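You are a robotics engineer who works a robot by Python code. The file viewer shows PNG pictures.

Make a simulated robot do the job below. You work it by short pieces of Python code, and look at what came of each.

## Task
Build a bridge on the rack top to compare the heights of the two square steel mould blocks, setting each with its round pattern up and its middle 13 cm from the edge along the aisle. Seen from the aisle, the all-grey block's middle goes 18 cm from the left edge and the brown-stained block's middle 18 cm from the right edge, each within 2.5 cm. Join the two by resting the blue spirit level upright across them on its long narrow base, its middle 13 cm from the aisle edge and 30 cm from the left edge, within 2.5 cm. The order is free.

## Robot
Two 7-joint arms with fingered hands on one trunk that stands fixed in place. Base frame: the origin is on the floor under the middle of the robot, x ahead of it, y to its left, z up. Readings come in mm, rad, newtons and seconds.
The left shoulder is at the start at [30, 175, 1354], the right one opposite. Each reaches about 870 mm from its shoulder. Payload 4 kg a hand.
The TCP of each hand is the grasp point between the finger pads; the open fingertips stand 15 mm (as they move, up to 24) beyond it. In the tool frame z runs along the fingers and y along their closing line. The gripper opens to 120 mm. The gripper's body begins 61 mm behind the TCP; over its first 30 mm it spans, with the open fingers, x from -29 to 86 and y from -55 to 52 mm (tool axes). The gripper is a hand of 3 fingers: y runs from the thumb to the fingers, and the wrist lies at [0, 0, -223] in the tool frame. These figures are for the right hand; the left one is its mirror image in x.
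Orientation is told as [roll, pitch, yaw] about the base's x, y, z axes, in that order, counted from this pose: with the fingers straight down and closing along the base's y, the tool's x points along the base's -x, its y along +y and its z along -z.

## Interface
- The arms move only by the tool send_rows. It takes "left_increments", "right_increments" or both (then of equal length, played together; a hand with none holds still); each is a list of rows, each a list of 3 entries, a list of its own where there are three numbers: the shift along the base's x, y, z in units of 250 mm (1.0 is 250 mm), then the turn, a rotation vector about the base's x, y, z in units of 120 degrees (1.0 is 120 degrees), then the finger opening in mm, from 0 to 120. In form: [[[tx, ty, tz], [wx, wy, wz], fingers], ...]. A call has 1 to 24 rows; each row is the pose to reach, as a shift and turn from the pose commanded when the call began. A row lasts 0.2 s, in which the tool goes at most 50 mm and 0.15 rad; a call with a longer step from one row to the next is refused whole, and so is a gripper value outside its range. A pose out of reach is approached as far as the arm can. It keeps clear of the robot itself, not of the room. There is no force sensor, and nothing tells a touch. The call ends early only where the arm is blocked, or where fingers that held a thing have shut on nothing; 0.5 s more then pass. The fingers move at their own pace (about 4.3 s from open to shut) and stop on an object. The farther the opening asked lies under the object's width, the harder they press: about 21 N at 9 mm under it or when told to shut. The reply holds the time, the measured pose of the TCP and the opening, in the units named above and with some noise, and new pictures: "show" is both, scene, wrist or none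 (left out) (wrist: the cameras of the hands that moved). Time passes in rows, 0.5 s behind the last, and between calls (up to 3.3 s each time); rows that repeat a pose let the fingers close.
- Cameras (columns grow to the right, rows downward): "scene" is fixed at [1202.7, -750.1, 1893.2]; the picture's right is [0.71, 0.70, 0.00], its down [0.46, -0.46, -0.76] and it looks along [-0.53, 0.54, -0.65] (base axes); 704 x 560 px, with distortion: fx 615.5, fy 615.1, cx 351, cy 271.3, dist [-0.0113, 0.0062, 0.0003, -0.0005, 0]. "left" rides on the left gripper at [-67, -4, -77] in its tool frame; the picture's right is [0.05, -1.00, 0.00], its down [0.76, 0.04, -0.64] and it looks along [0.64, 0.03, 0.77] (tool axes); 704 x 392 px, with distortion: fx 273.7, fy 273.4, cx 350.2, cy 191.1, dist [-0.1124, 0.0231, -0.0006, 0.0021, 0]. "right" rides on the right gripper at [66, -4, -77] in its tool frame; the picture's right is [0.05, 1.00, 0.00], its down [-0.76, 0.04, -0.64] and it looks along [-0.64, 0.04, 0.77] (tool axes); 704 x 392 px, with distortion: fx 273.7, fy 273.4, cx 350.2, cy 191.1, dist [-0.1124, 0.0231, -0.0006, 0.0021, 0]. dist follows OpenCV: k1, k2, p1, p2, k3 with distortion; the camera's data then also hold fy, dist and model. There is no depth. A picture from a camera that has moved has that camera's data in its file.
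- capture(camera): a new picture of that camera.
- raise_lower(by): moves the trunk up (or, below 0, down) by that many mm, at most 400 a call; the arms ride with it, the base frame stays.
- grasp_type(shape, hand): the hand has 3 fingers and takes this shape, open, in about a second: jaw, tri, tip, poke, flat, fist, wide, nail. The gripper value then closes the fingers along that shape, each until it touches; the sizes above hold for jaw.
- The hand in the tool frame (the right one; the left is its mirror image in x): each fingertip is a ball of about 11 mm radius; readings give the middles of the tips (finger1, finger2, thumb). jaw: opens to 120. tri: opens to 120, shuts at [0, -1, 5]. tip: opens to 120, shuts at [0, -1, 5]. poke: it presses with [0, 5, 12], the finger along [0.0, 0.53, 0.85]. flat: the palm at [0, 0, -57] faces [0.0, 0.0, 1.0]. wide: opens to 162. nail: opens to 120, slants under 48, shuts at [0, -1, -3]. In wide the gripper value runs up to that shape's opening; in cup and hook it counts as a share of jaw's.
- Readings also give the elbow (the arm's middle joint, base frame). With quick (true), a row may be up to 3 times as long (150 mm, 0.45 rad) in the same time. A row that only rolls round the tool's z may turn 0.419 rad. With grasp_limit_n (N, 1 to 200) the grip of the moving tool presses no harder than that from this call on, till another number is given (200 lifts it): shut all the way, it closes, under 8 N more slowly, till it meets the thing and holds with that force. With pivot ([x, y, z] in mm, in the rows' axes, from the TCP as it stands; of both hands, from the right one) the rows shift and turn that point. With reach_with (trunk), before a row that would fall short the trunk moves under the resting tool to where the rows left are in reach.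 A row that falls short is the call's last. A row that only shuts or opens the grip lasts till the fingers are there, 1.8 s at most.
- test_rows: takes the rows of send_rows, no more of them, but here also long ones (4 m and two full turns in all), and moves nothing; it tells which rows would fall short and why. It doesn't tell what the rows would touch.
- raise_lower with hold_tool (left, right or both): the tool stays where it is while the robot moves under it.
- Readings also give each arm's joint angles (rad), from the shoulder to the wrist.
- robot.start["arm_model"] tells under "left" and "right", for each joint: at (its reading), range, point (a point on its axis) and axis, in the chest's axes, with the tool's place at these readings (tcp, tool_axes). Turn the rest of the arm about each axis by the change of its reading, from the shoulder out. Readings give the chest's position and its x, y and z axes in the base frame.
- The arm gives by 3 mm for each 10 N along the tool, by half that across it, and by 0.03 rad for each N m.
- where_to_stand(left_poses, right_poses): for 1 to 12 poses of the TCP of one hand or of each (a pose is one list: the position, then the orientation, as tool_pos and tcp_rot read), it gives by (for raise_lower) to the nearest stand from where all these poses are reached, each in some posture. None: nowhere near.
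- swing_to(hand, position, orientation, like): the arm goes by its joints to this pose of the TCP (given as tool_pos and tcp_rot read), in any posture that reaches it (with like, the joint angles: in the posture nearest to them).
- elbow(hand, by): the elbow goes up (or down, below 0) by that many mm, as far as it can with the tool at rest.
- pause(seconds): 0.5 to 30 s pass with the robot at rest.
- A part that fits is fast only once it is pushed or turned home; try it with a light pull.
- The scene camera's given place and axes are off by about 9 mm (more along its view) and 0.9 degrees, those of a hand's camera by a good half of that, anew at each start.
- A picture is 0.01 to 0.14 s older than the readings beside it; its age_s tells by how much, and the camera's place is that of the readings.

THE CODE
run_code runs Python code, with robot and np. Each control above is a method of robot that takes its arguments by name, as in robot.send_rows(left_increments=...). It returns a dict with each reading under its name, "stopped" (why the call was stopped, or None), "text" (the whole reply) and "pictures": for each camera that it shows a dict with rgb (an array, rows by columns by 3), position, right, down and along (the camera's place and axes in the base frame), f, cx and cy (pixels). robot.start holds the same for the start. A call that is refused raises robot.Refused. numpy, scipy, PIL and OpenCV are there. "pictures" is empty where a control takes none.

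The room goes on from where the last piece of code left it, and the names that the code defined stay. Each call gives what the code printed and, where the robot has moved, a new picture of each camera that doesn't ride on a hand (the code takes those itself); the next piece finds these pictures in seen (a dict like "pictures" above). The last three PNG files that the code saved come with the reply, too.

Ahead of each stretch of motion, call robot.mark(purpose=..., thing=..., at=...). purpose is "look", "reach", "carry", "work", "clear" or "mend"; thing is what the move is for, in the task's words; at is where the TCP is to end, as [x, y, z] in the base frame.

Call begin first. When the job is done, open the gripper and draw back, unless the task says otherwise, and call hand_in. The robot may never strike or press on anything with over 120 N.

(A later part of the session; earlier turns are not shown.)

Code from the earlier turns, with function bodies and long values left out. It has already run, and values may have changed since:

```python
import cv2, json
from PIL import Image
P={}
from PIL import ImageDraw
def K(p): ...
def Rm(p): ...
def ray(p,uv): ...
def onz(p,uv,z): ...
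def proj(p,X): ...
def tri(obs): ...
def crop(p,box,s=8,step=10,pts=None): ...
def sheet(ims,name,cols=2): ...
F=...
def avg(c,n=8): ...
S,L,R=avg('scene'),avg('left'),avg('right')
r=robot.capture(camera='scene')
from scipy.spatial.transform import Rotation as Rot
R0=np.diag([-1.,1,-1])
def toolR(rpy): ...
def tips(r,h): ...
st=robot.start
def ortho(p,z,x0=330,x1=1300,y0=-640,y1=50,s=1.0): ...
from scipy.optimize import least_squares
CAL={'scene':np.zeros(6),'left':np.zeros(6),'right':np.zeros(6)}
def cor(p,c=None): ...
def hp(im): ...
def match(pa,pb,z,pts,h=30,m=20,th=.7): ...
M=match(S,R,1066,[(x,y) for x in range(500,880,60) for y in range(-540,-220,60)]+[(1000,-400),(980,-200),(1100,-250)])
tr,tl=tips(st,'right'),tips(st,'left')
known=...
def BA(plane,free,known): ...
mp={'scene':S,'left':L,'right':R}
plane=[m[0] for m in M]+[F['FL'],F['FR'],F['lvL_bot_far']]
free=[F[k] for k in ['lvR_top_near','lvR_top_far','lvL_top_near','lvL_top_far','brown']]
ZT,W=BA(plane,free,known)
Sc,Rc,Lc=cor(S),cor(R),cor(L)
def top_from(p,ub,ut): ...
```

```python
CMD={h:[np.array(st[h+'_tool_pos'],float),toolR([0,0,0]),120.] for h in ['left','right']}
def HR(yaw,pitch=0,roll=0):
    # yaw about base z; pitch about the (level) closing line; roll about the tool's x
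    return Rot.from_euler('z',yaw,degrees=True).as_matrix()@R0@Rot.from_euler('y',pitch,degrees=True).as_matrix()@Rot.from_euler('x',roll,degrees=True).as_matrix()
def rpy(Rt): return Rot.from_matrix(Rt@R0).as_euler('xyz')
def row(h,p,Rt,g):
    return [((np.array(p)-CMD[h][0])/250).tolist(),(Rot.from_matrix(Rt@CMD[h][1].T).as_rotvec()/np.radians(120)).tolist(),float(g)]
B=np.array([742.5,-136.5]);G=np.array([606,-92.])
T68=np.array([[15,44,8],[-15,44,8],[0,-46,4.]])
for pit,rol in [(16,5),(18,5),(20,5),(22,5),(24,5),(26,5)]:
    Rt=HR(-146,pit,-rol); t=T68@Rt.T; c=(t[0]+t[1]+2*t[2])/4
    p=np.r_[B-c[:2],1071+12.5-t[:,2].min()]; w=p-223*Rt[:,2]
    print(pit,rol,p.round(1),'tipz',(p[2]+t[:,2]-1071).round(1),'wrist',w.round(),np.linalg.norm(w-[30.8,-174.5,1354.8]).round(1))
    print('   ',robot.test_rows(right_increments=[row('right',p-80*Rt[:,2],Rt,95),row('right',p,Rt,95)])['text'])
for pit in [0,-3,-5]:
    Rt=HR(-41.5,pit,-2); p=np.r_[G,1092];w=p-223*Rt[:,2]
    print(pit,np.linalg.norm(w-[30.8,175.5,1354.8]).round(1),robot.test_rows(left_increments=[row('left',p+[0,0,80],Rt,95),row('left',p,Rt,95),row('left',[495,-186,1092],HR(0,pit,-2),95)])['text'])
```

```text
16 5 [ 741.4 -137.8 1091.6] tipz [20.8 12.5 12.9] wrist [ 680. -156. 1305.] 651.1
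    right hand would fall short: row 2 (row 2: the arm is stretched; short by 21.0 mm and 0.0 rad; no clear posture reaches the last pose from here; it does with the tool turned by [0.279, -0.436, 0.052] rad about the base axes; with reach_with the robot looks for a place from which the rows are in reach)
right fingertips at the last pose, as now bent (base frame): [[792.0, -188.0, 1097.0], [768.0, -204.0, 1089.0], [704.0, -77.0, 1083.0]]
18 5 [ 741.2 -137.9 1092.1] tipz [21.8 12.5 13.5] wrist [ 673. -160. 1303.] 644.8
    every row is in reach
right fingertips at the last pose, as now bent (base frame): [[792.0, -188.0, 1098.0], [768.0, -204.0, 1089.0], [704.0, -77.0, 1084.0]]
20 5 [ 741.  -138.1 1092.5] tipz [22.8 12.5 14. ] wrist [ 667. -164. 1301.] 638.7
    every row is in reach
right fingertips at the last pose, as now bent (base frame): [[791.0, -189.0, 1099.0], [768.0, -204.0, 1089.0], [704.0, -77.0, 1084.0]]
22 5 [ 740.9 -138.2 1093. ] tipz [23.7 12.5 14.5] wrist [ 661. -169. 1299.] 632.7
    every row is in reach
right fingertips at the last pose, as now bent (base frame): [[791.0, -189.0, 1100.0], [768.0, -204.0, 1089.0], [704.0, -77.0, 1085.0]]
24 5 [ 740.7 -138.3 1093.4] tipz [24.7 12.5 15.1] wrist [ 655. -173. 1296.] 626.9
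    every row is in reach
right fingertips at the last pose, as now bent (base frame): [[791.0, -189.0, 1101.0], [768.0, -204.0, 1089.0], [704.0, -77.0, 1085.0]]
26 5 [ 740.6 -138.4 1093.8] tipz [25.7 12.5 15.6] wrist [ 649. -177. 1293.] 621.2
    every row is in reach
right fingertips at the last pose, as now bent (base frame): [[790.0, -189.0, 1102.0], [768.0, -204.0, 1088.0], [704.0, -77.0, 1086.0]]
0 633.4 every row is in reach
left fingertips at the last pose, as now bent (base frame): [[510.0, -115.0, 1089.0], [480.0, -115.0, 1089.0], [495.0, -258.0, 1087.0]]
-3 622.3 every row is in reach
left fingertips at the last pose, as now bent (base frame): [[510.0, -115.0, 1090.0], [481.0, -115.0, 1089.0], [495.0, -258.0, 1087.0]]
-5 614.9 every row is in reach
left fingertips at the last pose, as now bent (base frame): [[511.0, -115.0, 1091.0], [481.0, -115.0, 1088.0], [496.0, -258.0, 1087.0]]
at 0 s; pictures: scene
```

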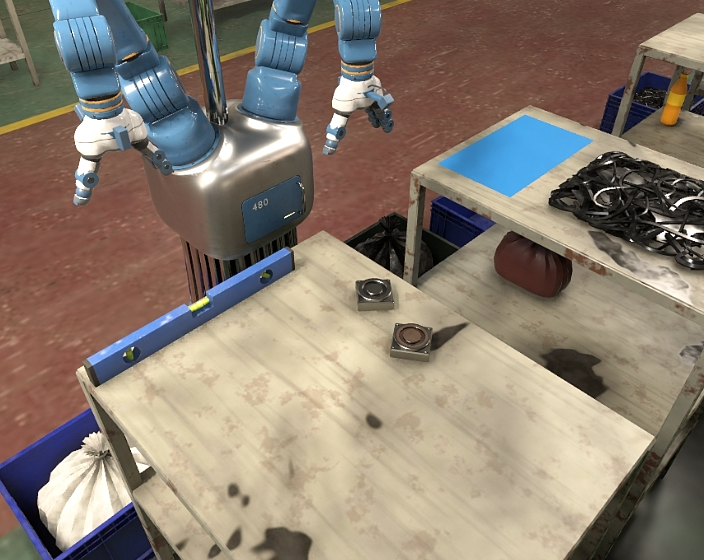

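```python
from scipy.interpolate import PchipInterpolator
def plan(h,wps,v=42.,w=.125,n=None):
    """wps: list of (pos,R,grip). smooth path through them from the commanded pose"""
    p0,Rc0,g0=CMD[h]
    Q=[np.r_[p0,0,0,0,g0]]
    for p,Rt,g in wps: Q.append(np.r_[p,Rot.from_matrix(Rt@Rc0.T).as_rotvec(),g])
    Q=np.array(Q,float)
    cost=lambda D:np.maximum(np.linalg.norm(D[:,:3],axis=1)/v,np.linalg.norm(D[:,3:6],axis=1)/w)+1e-6
    t=np.r_[0,np.cumsum(cost(np.diff(Q,axis=0)))]
    D=PchipInterpolator(t,Q)(np.linspace(0,t[-1],600)); s=np.r_[0,np.cumsum(cost(np.diff(D,axis=0)))]
    if n is None: n=max(2,int(np.ceil(s[-1]+1.6)))
    sp=np.minimum(1,np.minimum(np.arange(1,n+1),np.arange(n,0,-1))*.4); u=np.cumsum(sp)/sp.sum()*s[-1]
    X=np.stack([np.interp(u,s,D[:,k]) for k in range(7)],1)
    return [(x[:3],Rot.from_rotvec(x[3:6]).as_matrix()@Rc0,float(np.clip(x[6],0,120))) for x in X]
def run(show=None,**kw):
    global last
    paths={h:kw.pop(h) for h in ['left','right'] if h in kw}
    n=max(len(p) for p in paths.values())
    for h in paths: paths[h]=paths[h]+[paths[h][-1]]*(n-len(paths[h]))
    for i in range(0,n,24):
        a={h+'_increments':[row(h,*x) for x in p[i:i+24]] for h,p in paths.items()}
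        if show and i+24>=n: a['show']=show
        last=robot.send_rows(**a,**kw)
        for h,p in paths.items(): CMD[h]=list(p[i:i+24][-1])
        if last['stopped']:
            print('STOPPED',last['text'])
            for h in paths: CMD[h][:2]=[np.array(last[h+'_tool_pos']),toolR(last[h+'_tcp_rot'])]
            break
    for h in paths:
        print(h,n,'cmd',np.round(CMD[h][0],1),'is',last[h+'_tool_pos'],'rot err',np.degrees(Rot.from_matrix(toolR(last[h+'_tcp_rot'])@CMD[h][1].T).as_rotvec()).round(2),'grip',last[h+'_grip_width'],'q',last[h+'_joint angles'])
        print('  tips',tips(last,h).round(1).tolist(),last[h+'_fingertips'],'chest',last['chest position'])
    return last
def save2(p,name,pts=None,s=2):
    im=Image.fromarray(p['rgb']); im=im.resize((im.width*s,im.height*s),Image.LANCZOS); d=ImageDraw.Draw(im)
    if pts is not None:
        for u,v in proj(cor(p),pts): X=(u+.5)*s;Y=(v+.5)*s; d.ellipse([X-2,Y-2,X+2,Y+2],fill='red')
    im.save(name)
def box(c,ang,a=34,zs=(0,20.5)):
    u=np.array([np.cos(np.radians(ang)),np.sin(np.radians(ang))]);v=np.array([-u[1],u[0]])
    return [np.r_[c+i*a*u+j*a*v,ZT+z] for i in(-1,1) for j in(-1,1) for z in zs]
RG=HR(-41.5,-2,-2)
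robot.mark(purpose='reach',thing='all-grey mould block',at=[606,-92,1092])
run(left=plan('left',[([606,-92,1155],RG,100)]))
L1=avg('left',4);S1=avg('scene',4)
save2(L1,'a.png',box(G,48.5)+box(B,34)+list(tips(last,'left')))
crop(S1,(320,180,450,370),6,pts=proj(cor(S1),tips(last,'left'))).save('b.png')
```

```text
left 8 cmd [ 606.  -92. 1155.] is [606.6, -90.6, 1154.3] rot err [-0.16 -0.02 -0.22] grip 101.3 q [-0.426, 1.339, 0.005, 0.716, -0.368, 1.213, 1.415]
  tips [[656.7, -57.2, 1151.1], [634.7, -37.4, 1149.4], [567.4, -135.0, 1147.6]] [[-15.0, 58.1, 5.7], [14.6, 58.2, 6.3], [0.0, -59.4, 4.7]] chest [1.1, 0.4, 1354.6]
at 2 s; pictures: scene, a.png, b.png
```

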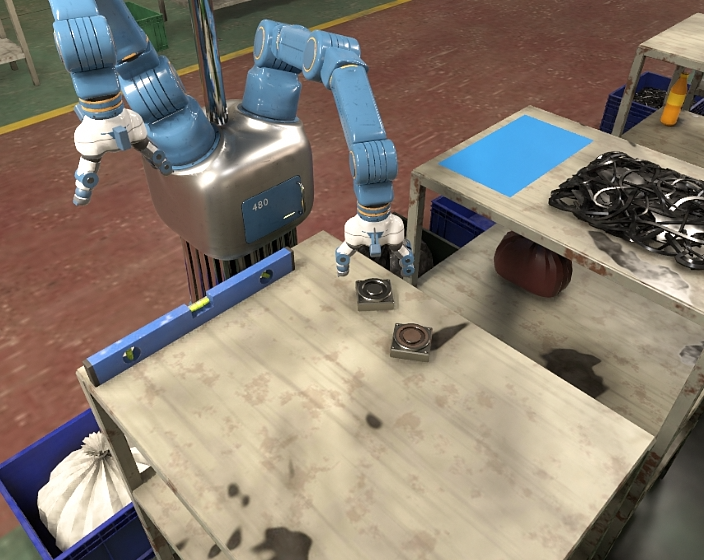

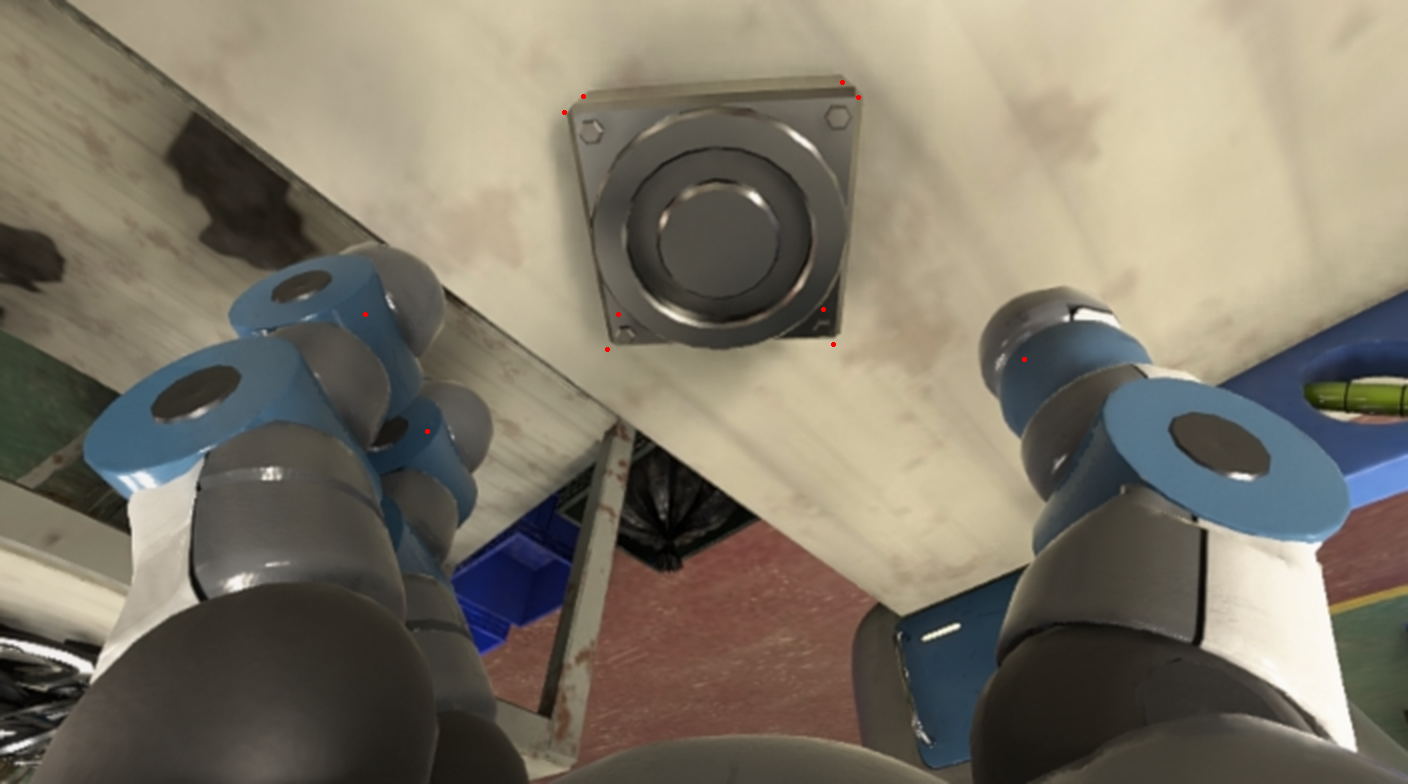

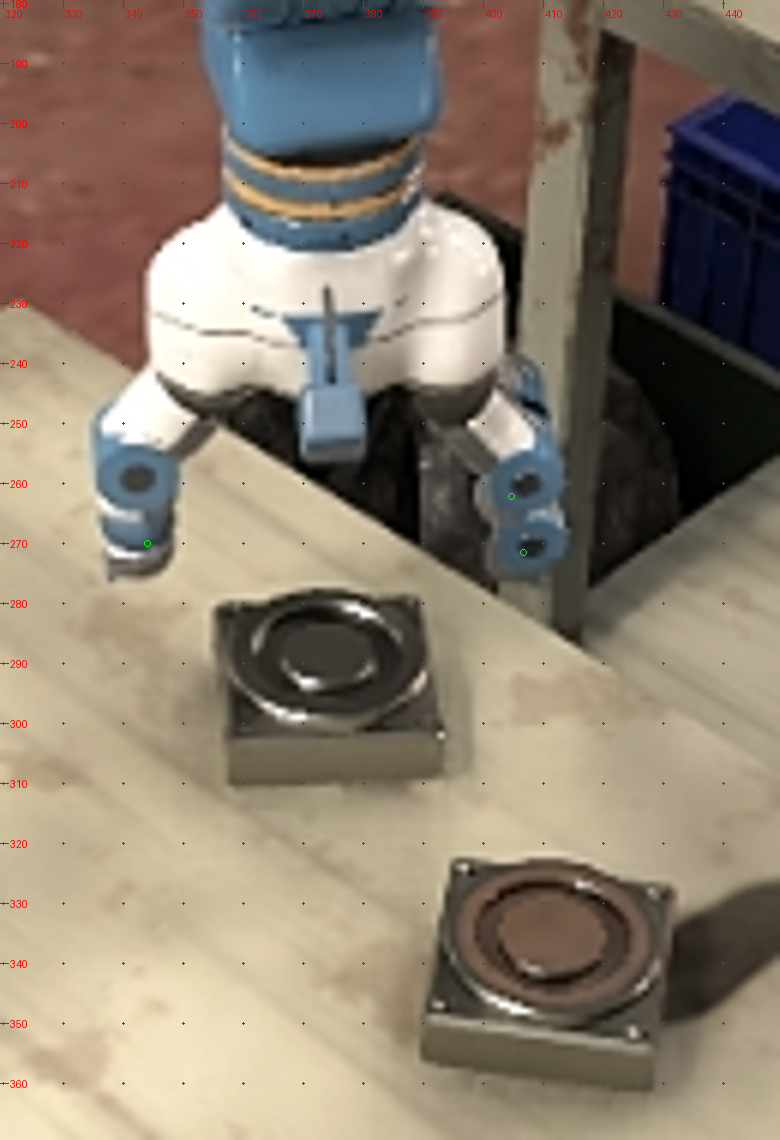

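```python
h2=lambda u,v:((u-.5)/2,(v-.5)/2)
F['FL'].append((L1,h2(902,616)))
gb=[[(S,(357.5,310.3)),(L1,h2(843,75))],[(S,(393.3,308.7)),(L1,h2(585,91))]]
gt=[[(S,(355,280.3)),(L1,h2(839,336))],[(S,(389,278.6)),(L1,h2(611,345))],[(S,(393.7,301)),(L1,h2(567,106))],[(S,(357.3,302.3)),(L1,h2(864,89))]]
tl1=tips(last,'left')
known+=[(S,tl1[2],(342.7,269.7),1.2),(S,tl1[0],(406.7,270.3),1.2),(L1,tl1[2],h2(1045,350),6),(L1,tl1[0],h2(375,305),6),(L1,tl1[1],h2(440,428),5)]
M2=match(S,L1,ZT,[(540,-170),(500,-110),(640,-45),(520,-200)],h=20,m=10,th=.6); print([m[1] for m in M2])
plane=[m[0] for m in M[::2]+M2]+gb+[F['FL'],F['FR'],F['lvL_bot_far']]
free=[F[k] for k in ['lvR_top_near','lvR_top_far','lvL_top_near','lvL_top_far','brown']]+gt
ZT,W=BA(plane,free,known); print(W[-14:].round(1)); print(W[-4:].mean(0))
c=np.array([onz(cor(L1),o[1][1],ZT+20.5) for o in gt]);print(c.round(1),c.mean(0))
for i in range(4): d=c[(i+1)%4]-c[i]; print(np.linalg.norm(d).round(1),(np.degrees(np.arctan2(d[1],d[0]))%90).round(1))
```

```text
[(540, -170, 1.5, -0.5, 0.86), (640, -45, -1.1, -0.9, 0.8), (520, -200, -0.8, 0.2, 0.85)]
rms 0.44 z 1069.5 +- 1.7
scene [  1.4   2.  -16.3] [ 0.33 -0.39 -0.25]
left [-2.7  2.6  8.6] [ 0.   -0.12  0.01]
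right [0.1 1.7 1. ] [-0.1  -0.39  0.19]
[[ 609.8 -138.9 1069.5]
 [ 654.9  -87.2 1069.5]
 [ 364.6   -4.3 1069.5]
 [ 362.3 -596.5 1069.5]
 [ 425.8 -143.4 1069.5]
 [ 403.7 -591.1 1120.9]
 [ 424.9 -591.2 1121.8]
 [ 406.  -143.6 1121.5]
 [ 426.1 -143.7 1120.4]
 [ 741.6 -135.1 1096.4]
 [ 557.4  -94.4 1089.3]
 [ 602.8  -41.8 1089.8]
 [ 654.8  -87.9 1091.8]
 [ 609.7 -139.6 1092.8]]
[ 606.16663849  -90.93308064 1090.91718759]
[[ 557.8  -94.6 1090. ]
 [ 602.9  -41.9 1090. ]
 [ 654.8  -87.3 1090. ]
 [ 609.  -139.7 1090. ]] [ 606.12216231  -90.8963807  1089.97356388]
69.3 49.5
69.0 48.8
69.7 48.8
68.2 48.6
at 2 s; pictures: none, as the robot has not moved
```

```python
RG=HR(-41,-2,-2)
pg=np.array([605.8,-91.5,1090.])
robot.mark(purpose='reach',thing='all-grey mould block',at=pg.tolist())
run(left=plan('left',[(pg,RG,86)],v=25)+[(pg,RG,55)])
L2=avg('left',2);S2=avg('scene',4)
save2(L2,'a.png',box(np.array([606.2,-90.9]),48.9,34.5)+list(tips(last,'left')))
crop(S2,(320,220,450,370),6,pts=proj(cor(S2),tips(last,'left'))).save('b.png')
```

```text
left 6 cmd [ 605.8  -91.5 1090. ] is [607.2, -90.7, 1088.9] rot err [ 0.   -0.01 -0.08] grip 64.1 q [-0.4, 1.447, -0.014, 0.7, -0.37, 1.117, 1.428]
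  tips [[647.8, -67.0, 1086.1], [624.6, -47.4, 1085.0], [578.8, -123.2, 1084.9]] [[-14.9, 44.4, 4.9], [15.5, 43.9, 4.9], [0.2, -43.3, 2.5]] chest [1.7, 0.6, 1354.6]
at 5 s; pictures: scene, a.png, b.png
```

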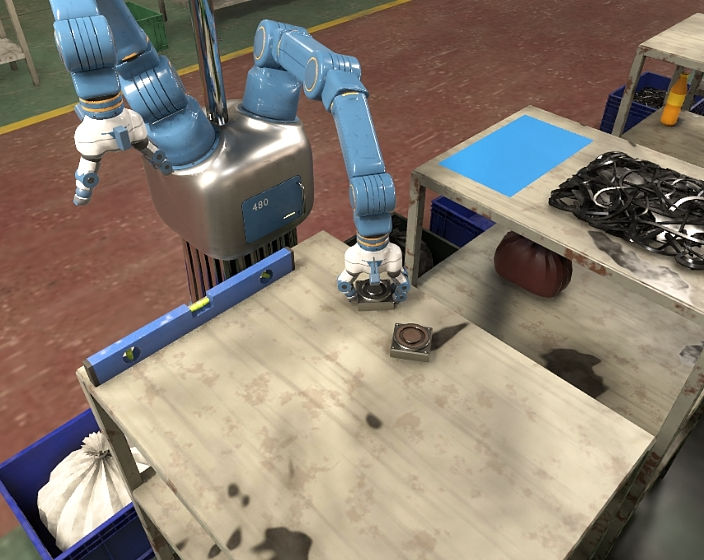

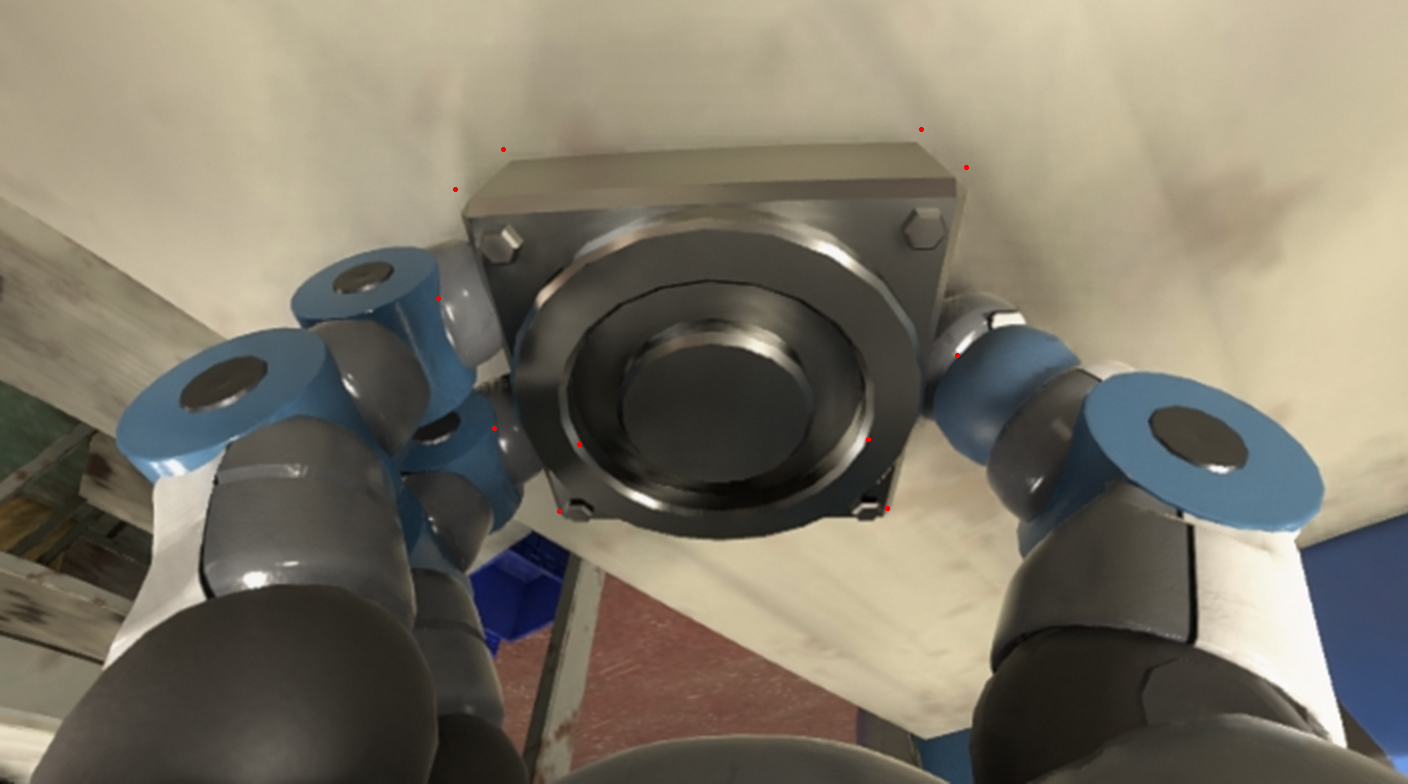

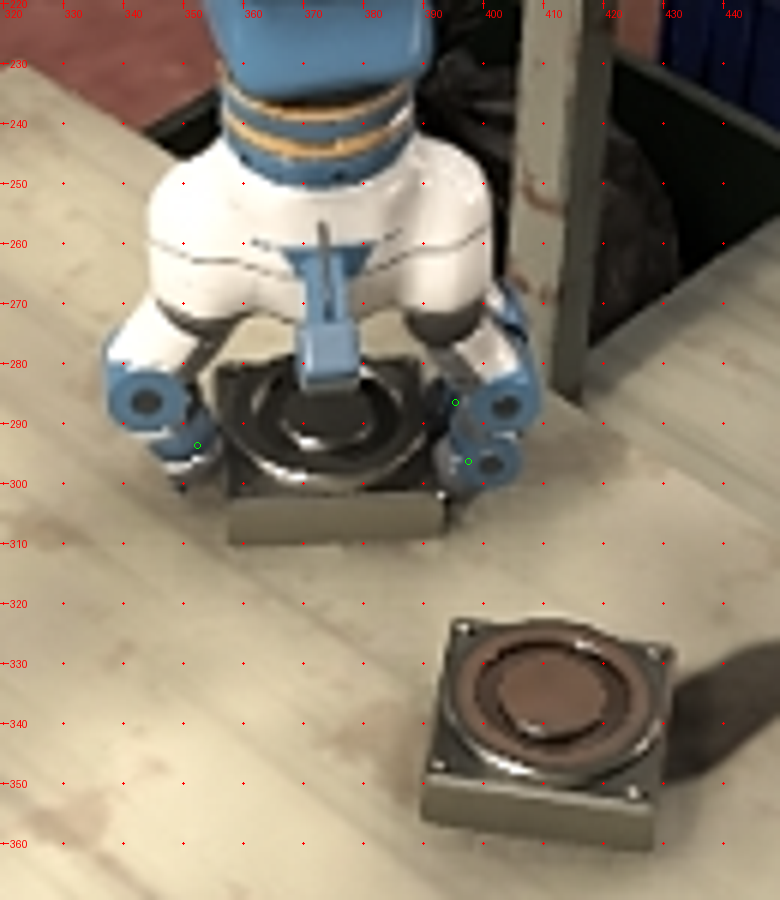

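```python
pt=np.array([494.5,-185.,1089.5])
robot.mark(purpose='carry',thing='all-grey mould block',at=pt.tolist())
R1=HR(0,-2,-2)
path=plan('left',[(pg+[-3,-3,24],RG,55),((pg+pt)/2+[0,0,40],HR(-20,-2,-2),55),(pt+[2,2,20],R1,55),(pt+[0,0,4],R1,55)],v=28,w=.125)+[(pt,R1,55)]
print([p[0].round().tolist() for p in path])
run(left=path)
L3=avg('left',2);S3=avg('scene',4)
save2(L3,'a.png',box(np.array([494.5,-184.5]),0,34.5)+list(tips(last,'left')))
crop(S3,(230,210,360,350),6,pts=proj(cor(S3),box(np.array([494.5,-184.5]),0,34.5))).save('b.png')
```

```text
[[605.0, -92.0, 1100.0], [600.0, -97.0, 1118.0], [584.0, -111.0, 1125.0], [569.0, -123.0, 1128.0], [554.0, -135.0, 1130.0], [537.0, -149.0, 1129.0], [521.0, -162.0, 1125.0], [504.0, -176.0, 1118.0], [495.0, -184.0, 1103.0], [494.0, -185.0, 1094.0], [494.0, -185.0, 1090.0]]
STOPPED clock: 6.6
left_tool_pos: [515.3, -167.2, 1120.8]
left_tcp_rot: [0.035, -0.039, -0.114]
left_grip_width: 54.3
left_shape: jaw
left_fingertips: [[-15.0, 37.3, 4.6], [15.3, 36.4, 3.9], [-0.1, -39.7, 2.6]]
left_joint angles: [-0.653, 1.29, -0.11, 1.054, -0.274, 1.005, 2.231]
left_elbow: [293.7, 9.1, 1476.3]
right_tool_pos: [333.7, -411.3, 1366.0]
right_tcp_rot: [0.0, 0.001, -0.002]
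right_grip_width: 120.2
right_shape: jaw
right_fingertips: [[14.5, 68.8, 4.8], [-14.7, 70.4, 5.6], [0.7, -72.1, 3.6]]
right_joint angles: [0.424, -0.026, -0.01, 1.817, -0.339, 1.218, -1.908]
right_elbow: [54.6, -297.0, 1662.3]
left joints allow a turn about the tool's z of: [5.585, -1.222]
trunk travel left (down, up): [-416.0, 124.0]
chest position: [1.3, -0.0, 1354.5]
chest axes: [[1.0, -0.0003, -0.0003], [0.0003, 1.0, 0.0004], [0.0003, -0.0004, 1.0]]
stopped in row 8 (left hand): the held thing left the tool; the commanded pose is now the measured one
left 11 cmd [ 515.3 -167.2 1120.8] is [515.3, -167.2, 1120.8] rot err [0. 0. 0.] grip 54.3 q [-0.653, 1.29, -0.11, 1.054, -0.274, 1.005, 2.231]
  tips [[534.6, -131.7, 1118.1], [504.4, -129.2, 1117.6], [511.1, -206.6, 1116.8]] [[-15.0, 37.3, 4.6], [15.3, 36.4, 3.9], [-0.1, -39.7, 2.6]] chest [1.3, -0.0, 1354.5]
at 7 s; pictures: scene, a.png, b.png
```

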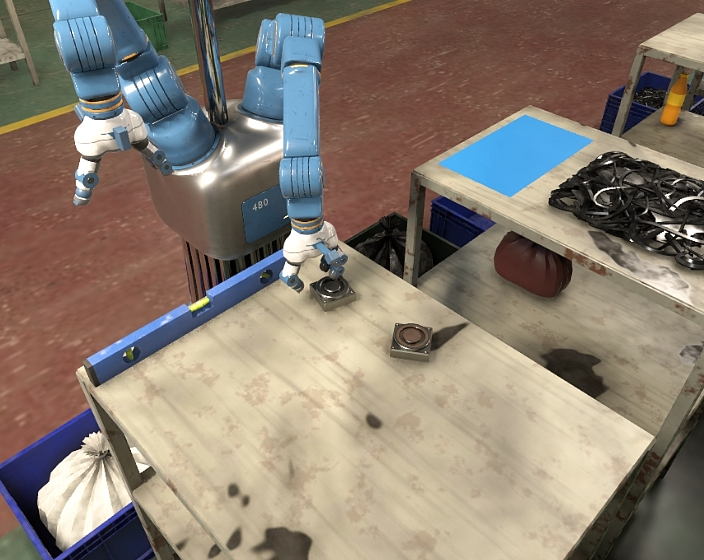

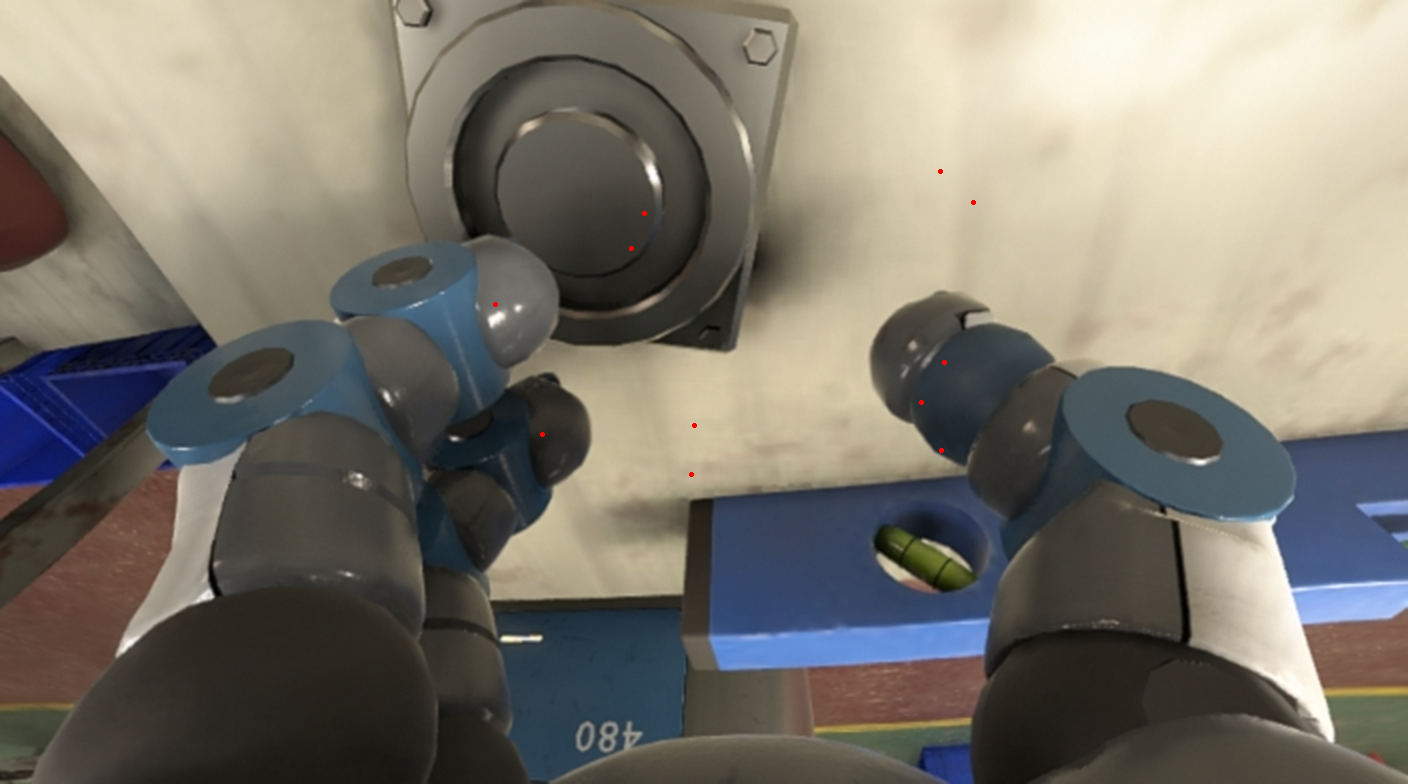

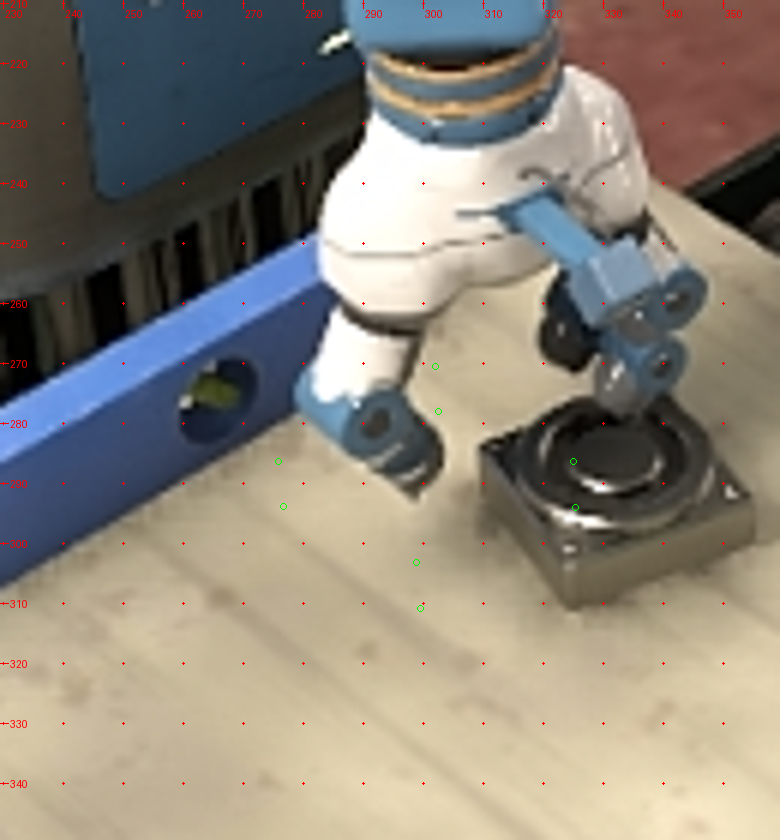

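```python
r3=last
sheet([crop(L3,(200,105,320,255),6),crop(L3,(420,135,540,245),6),crop(L3,(185,0,305,60),6),crop(L3,(310,0,430,185),5)],'a.png')
sheet([crop(L2,(220,65,290,135),10),crop(L2,(430,60,500,130),10),crop(L2,(265,230,335,280),10),crop(L2,(400,230,470,280),10)],'b.png')
crop(S3,(300,265,365,320),14).save('c.png')
```

```text
at 7 s; pictures: a.png, b.png, c.png
```

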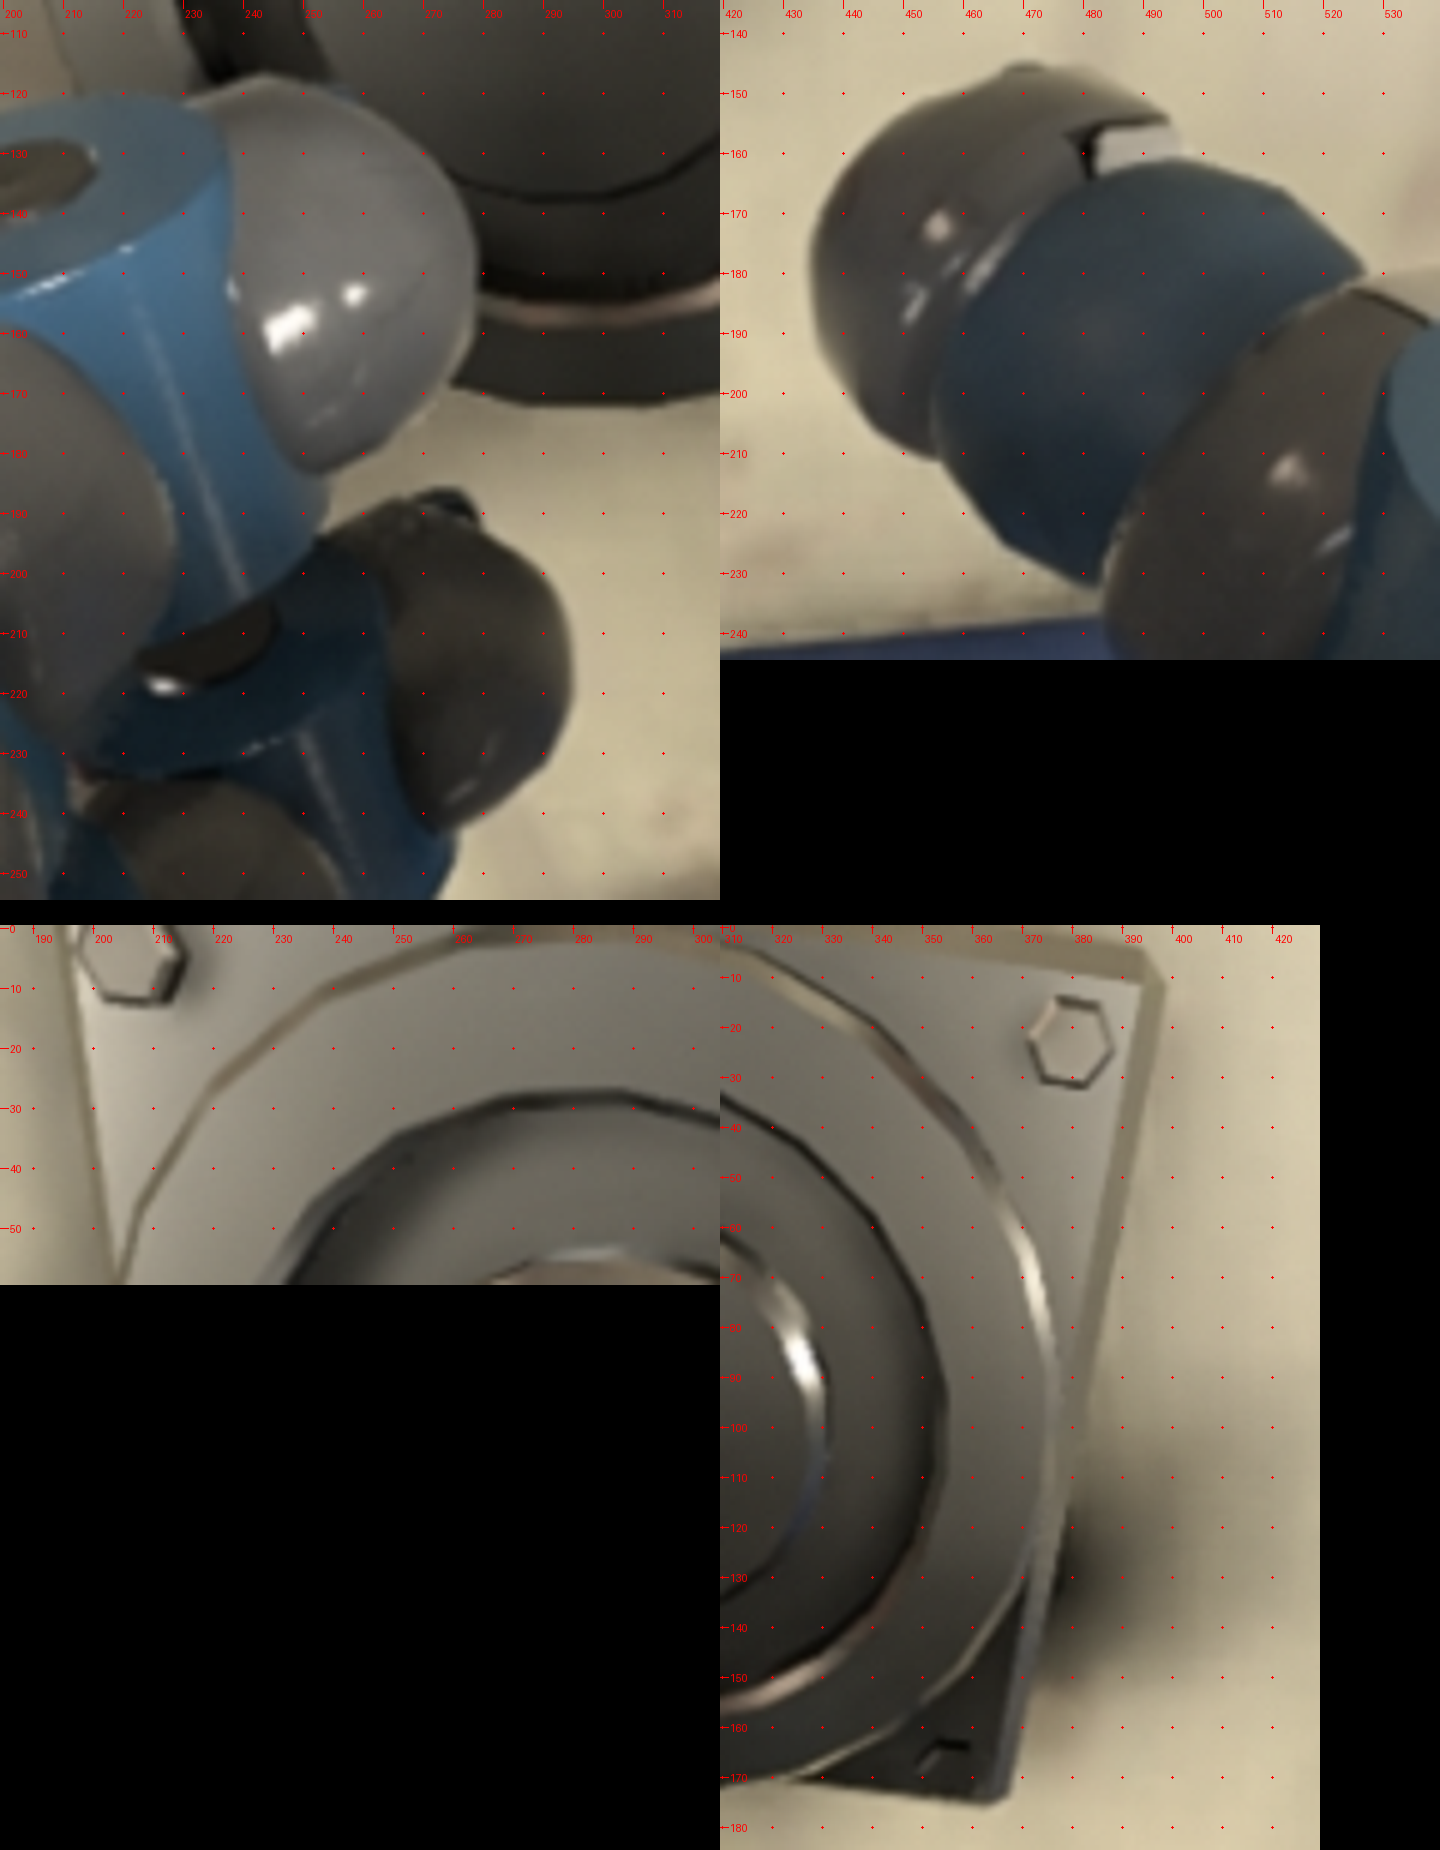

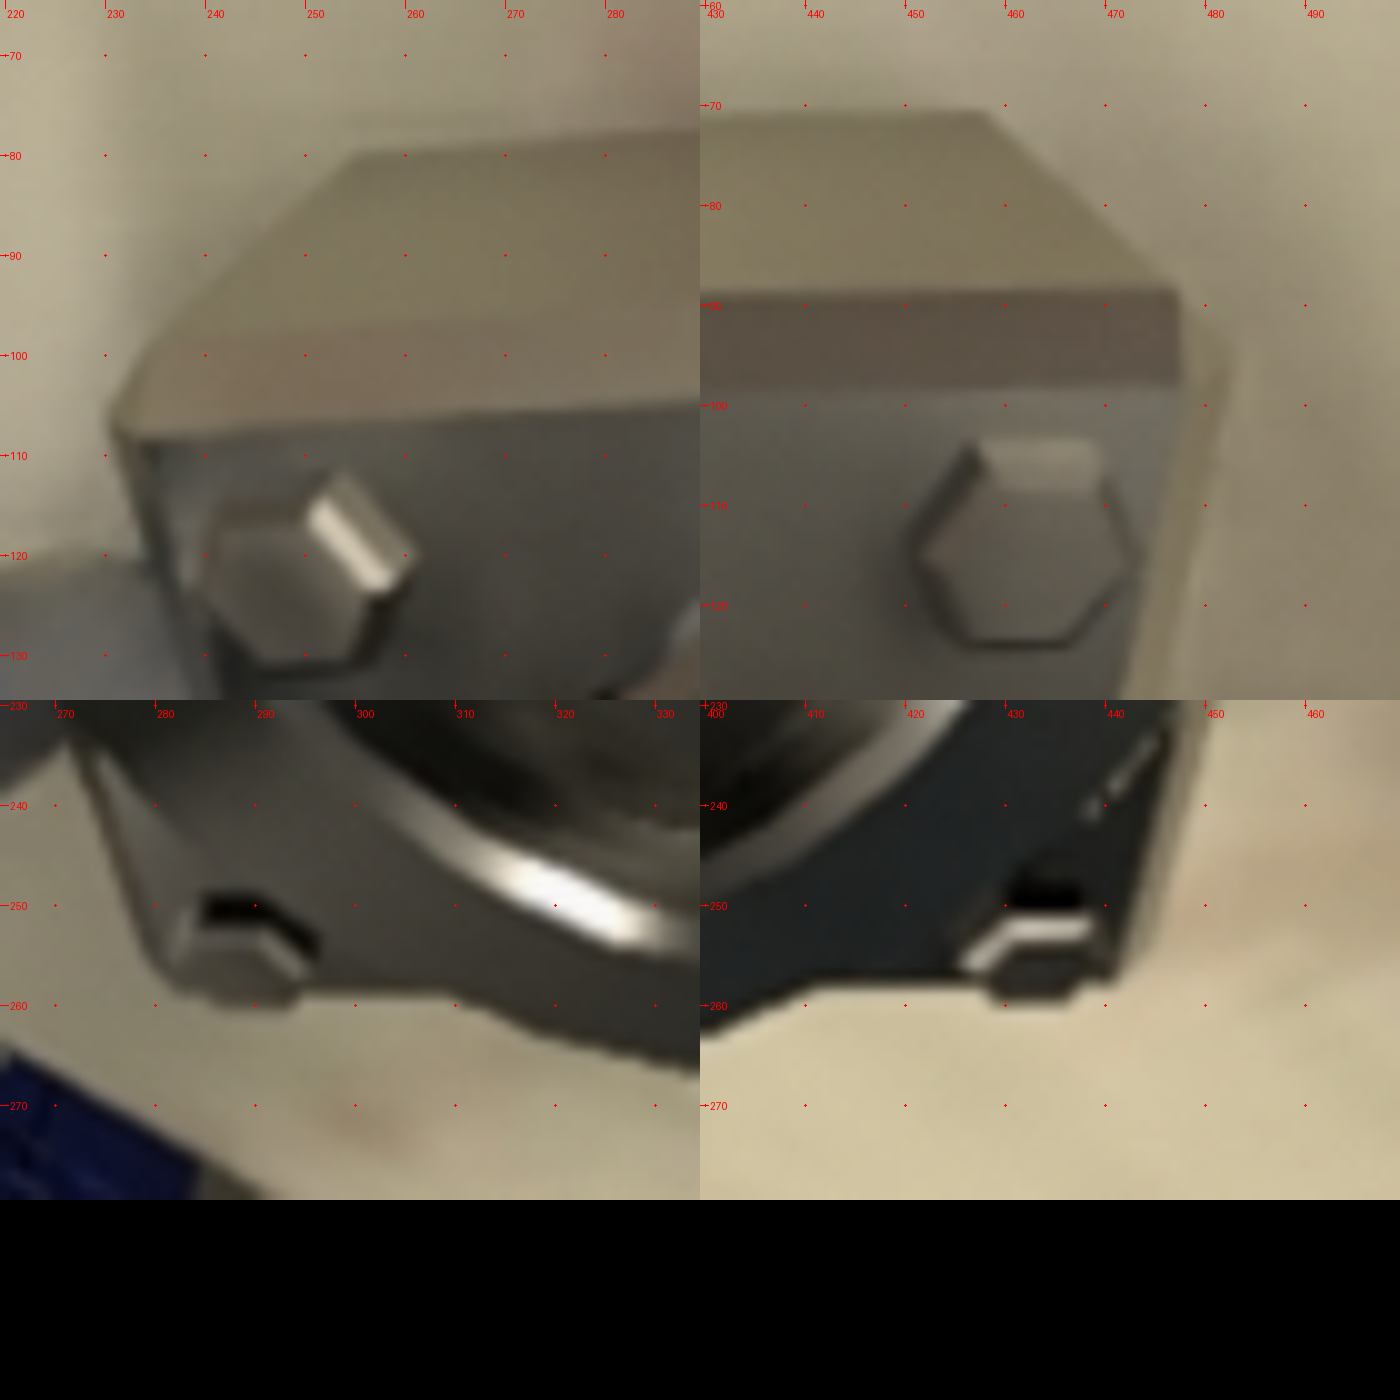

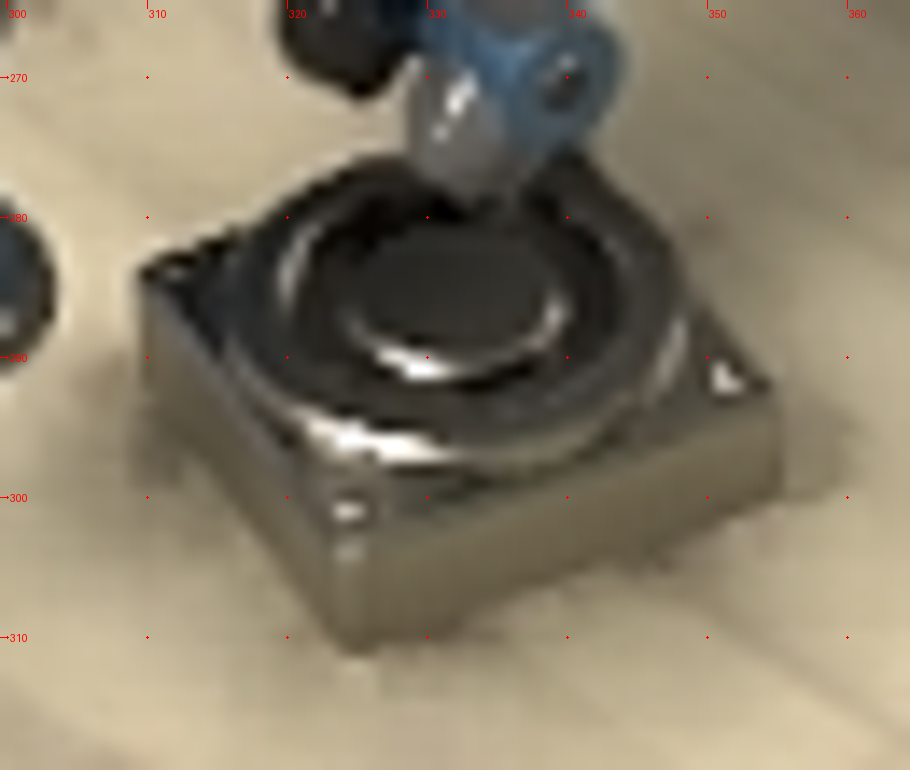

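```python
t3=tips(r3,'left')
outl=[[(244,116.5),(260,121),(272,130),(278.5,142),(279,155),(274,168),(265,178),(254,183.5)],
      [(282,194.5),(290,201),(294,210),(295,219),(291,231),(283,239),(275,243)],
      [(452,151.5),(442,160),(436,170),(434.3,180),(436.5,193),(444,205),(455,211)]]
def fb(c):
    q=cor(L3,np.r_[c[:3],CAL['left'][3:]]); res=[]
    for t,o,rr in zip(t3,outl,[c[3],c[3],c[4]]):
        for u in o:
            O,d=ray(q,u); res.append(np.linalg.norm(np.cross(t-O,d))-rr)
    return res+[(c[3]-11)*.5,(c[4]-11)*.5]
s=least_squares(fb,np.r_[CAL['left'][:3],11,11]); print(s.x.round(1),np.std(s.fun).round(2),CAL['left'][:3].round(1))
for cc in [CAL['left'],np.r_[s.x[:3],CAL['left'][3:]]]:
  q=cor(L2,cc)
  for a in [33,34]:
    def fm(x):
        cx,cy,z0,ang,h,ch=x; u=np.array([np.cos(ang),np.sin(ang),0]); v=np.array([u[1],-u[0],0]); o=np.array([cx,cy,z0]); Z=np.array([0,0,1.]); b=a-ch
        X=[o+b*u+b*v+h*Z,o-b*u+b*v+h*Z,o-b*u-b*v+h*Z,o+b*u-b*v+h*Z,o+b*u+a*v+(h-ch)*Z,o-b*u+a*v+(h-ch)*Z,o+b*u+a*v+ch*Z,o-b*u+a*v+ch*Z,o-a*u+b*v+(h-ch)*Z,o+a*u+b*v+(h-ch)*Z]
        U=[(233.7,108.5),(477.5,98),(441,258),(283,259),(234,99.5),(477.3,88.3),(255,79.8),(458,70.3),(483,95),(230.3,106)]
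        return (proj(q,X)-U).ravel()
    m=least_squares(fm,[606,-91,1069,.85,21,1.5]); print(a,m.x.round(2),np.std(m.fun).round(2))
  print('bolts',tri([(cor(L1,cc),h2(591,132)),(q,(247.7,123.7))]),tri([(cor(L1,cc),h2(838,117)),(q,(461.7,116.3))]))
for u in [(324.5,311.7),(355.5,300),(310,292)]: print(onz(cor(S3),u,ZT).round(1))
for u in [(394,11),(363.5,176),(322,170.5),(350,5)]: print(onz(cor(L3),u,ZT+20).round(1))
```

```text
[-1.5  2.8  8.5 11.3 11.8] 0.37 [-2.7  2.6  8.6]
33 [ 6.06950e+02 -9.21500e+01  1.07493e+03  8.60000e-01  2.08500e+01
  1.82000e+00] 0.3
34 [ 6.05750e+02 -9.09800e+01  1.07227e+03  8.60000e-01  2.14800e+01
  1.87000e+00] 0.3
bolts (array([ 646.3,  -89.3, 1097.7]), [0.5, 0.5]) (array([ 610.8, -131. , 1099.9]), [0.5, 0.5])
33 [ 6.06010e+02 -9.30000e+01  1.07506e+03  8.60000e-01  2.08500e+01
  1.82000e+00] 0.3
34 [ 6.0482e+02 -9.1830e+01  1.0724e+03  8.6000e-01  2.1480e+01  1.8700e+00] 0.3
bolts (array([ 645.4,  -90.1, 1097.8]), [0.5, 0.5]) (array([ 609.9, -131.9, 1100. ]), [0.5, 0.5])
[ 565.1 -186.2 1069.5]
[ 584.2 -119.8 1069.5]
[ 502.7 -167.8 1069.5]
[ 565.  -185.7 1089.5]
[ 499.6 -166.  1089.5]
[ 505.5 -147.3 1089.5]
[ 569.1 -171.4 1089.5]
at 7 s; pictures: none, as the robot has not moved
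```

```python
CAL['left'][:3]=[-2,2.7,8.5]
sheet([crop(L1,(275,35,325,85),12),crop(L1,(395,30,445,80),12),crop(L1,(290,140,340,190),12),crop(L1,(385,140,435,190),12)],'a.png')
def bp(pose,z0,pts):
    cx,cy,ang=pose; u=np.array([np.cos(ang),np.sin(ang),0]); v=np.array([u[1],-u[0],0])
    return np.array([[cx,cy,z0]+p[0]*u+p[1]*v+[0,0,p[2]] for p in pts])
def fj(x):
    z0,a,h,ch,k,hb=x[:6]; b=a-ch
    r2=proj(cor(L2),bp(x[6:9],z0,[(b,b,h),(-b,b,h),(-b,-b,h),(b,-b,h),(b,a,h-ch),(-b,a,h-ch),(b,a,ch),(-b,a,ch),(-a,b,h-ch),(a,b,h-ch),(k,k,hb),(-k,k,hb),(-k,-k,hb),(k,-k,hb)]))-[(233.7,108.5),(477.5,98),(441,258),(283,259),(234,99.5),(477.3,88.3),(255,79.8),(458,70.3),(483,95),(230.3,106),(247.7,123.7),(461.7,116.3),(433,256.5),(289,256.3)]
    r1=proj(cor(L1),bp(x[9:12],z0,[(k,k,hb),(-k,k,hb),(k,-k,hb),(-k,-k,hb)]))-[h2(590,132),h2(838,118),h2(625,334),h2(823,328)]
    r3_=proj(cor(L3),bp(x[12:15],z0,[(-b,b,h),(-b,-b,h),(-k,k,hb),(k,k,hb),(-k,-k,hb)]))-[(394,11),(363.5,176),(379.5,23),(205,3),(355.5,169.5)]
    return np.r_[r2.ravel(),r1.ravel(),r3_.ravel()]
m=least_squares(fj,[1072,34,21,1.8,27,23,606,-91,.85,606,-91,.85,543,-143,1.28]); print(m.x.round(2).tolist(),np.std(m.fun).round(2),np.degrees(m.x[14]))
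MOD=m.x[:6].copy(); G3=m.x[12:15].copy()
```

```text
[1069.04, 35.25, 22.31, 1.92, 29.17, 24.41, 603.78, -89.96, 0.85, 605.52, -91.08, 0.86, 542.81, -144.6, 1.27] 0.49 73.04599968416699
at 7 s; pictures: a.png
```

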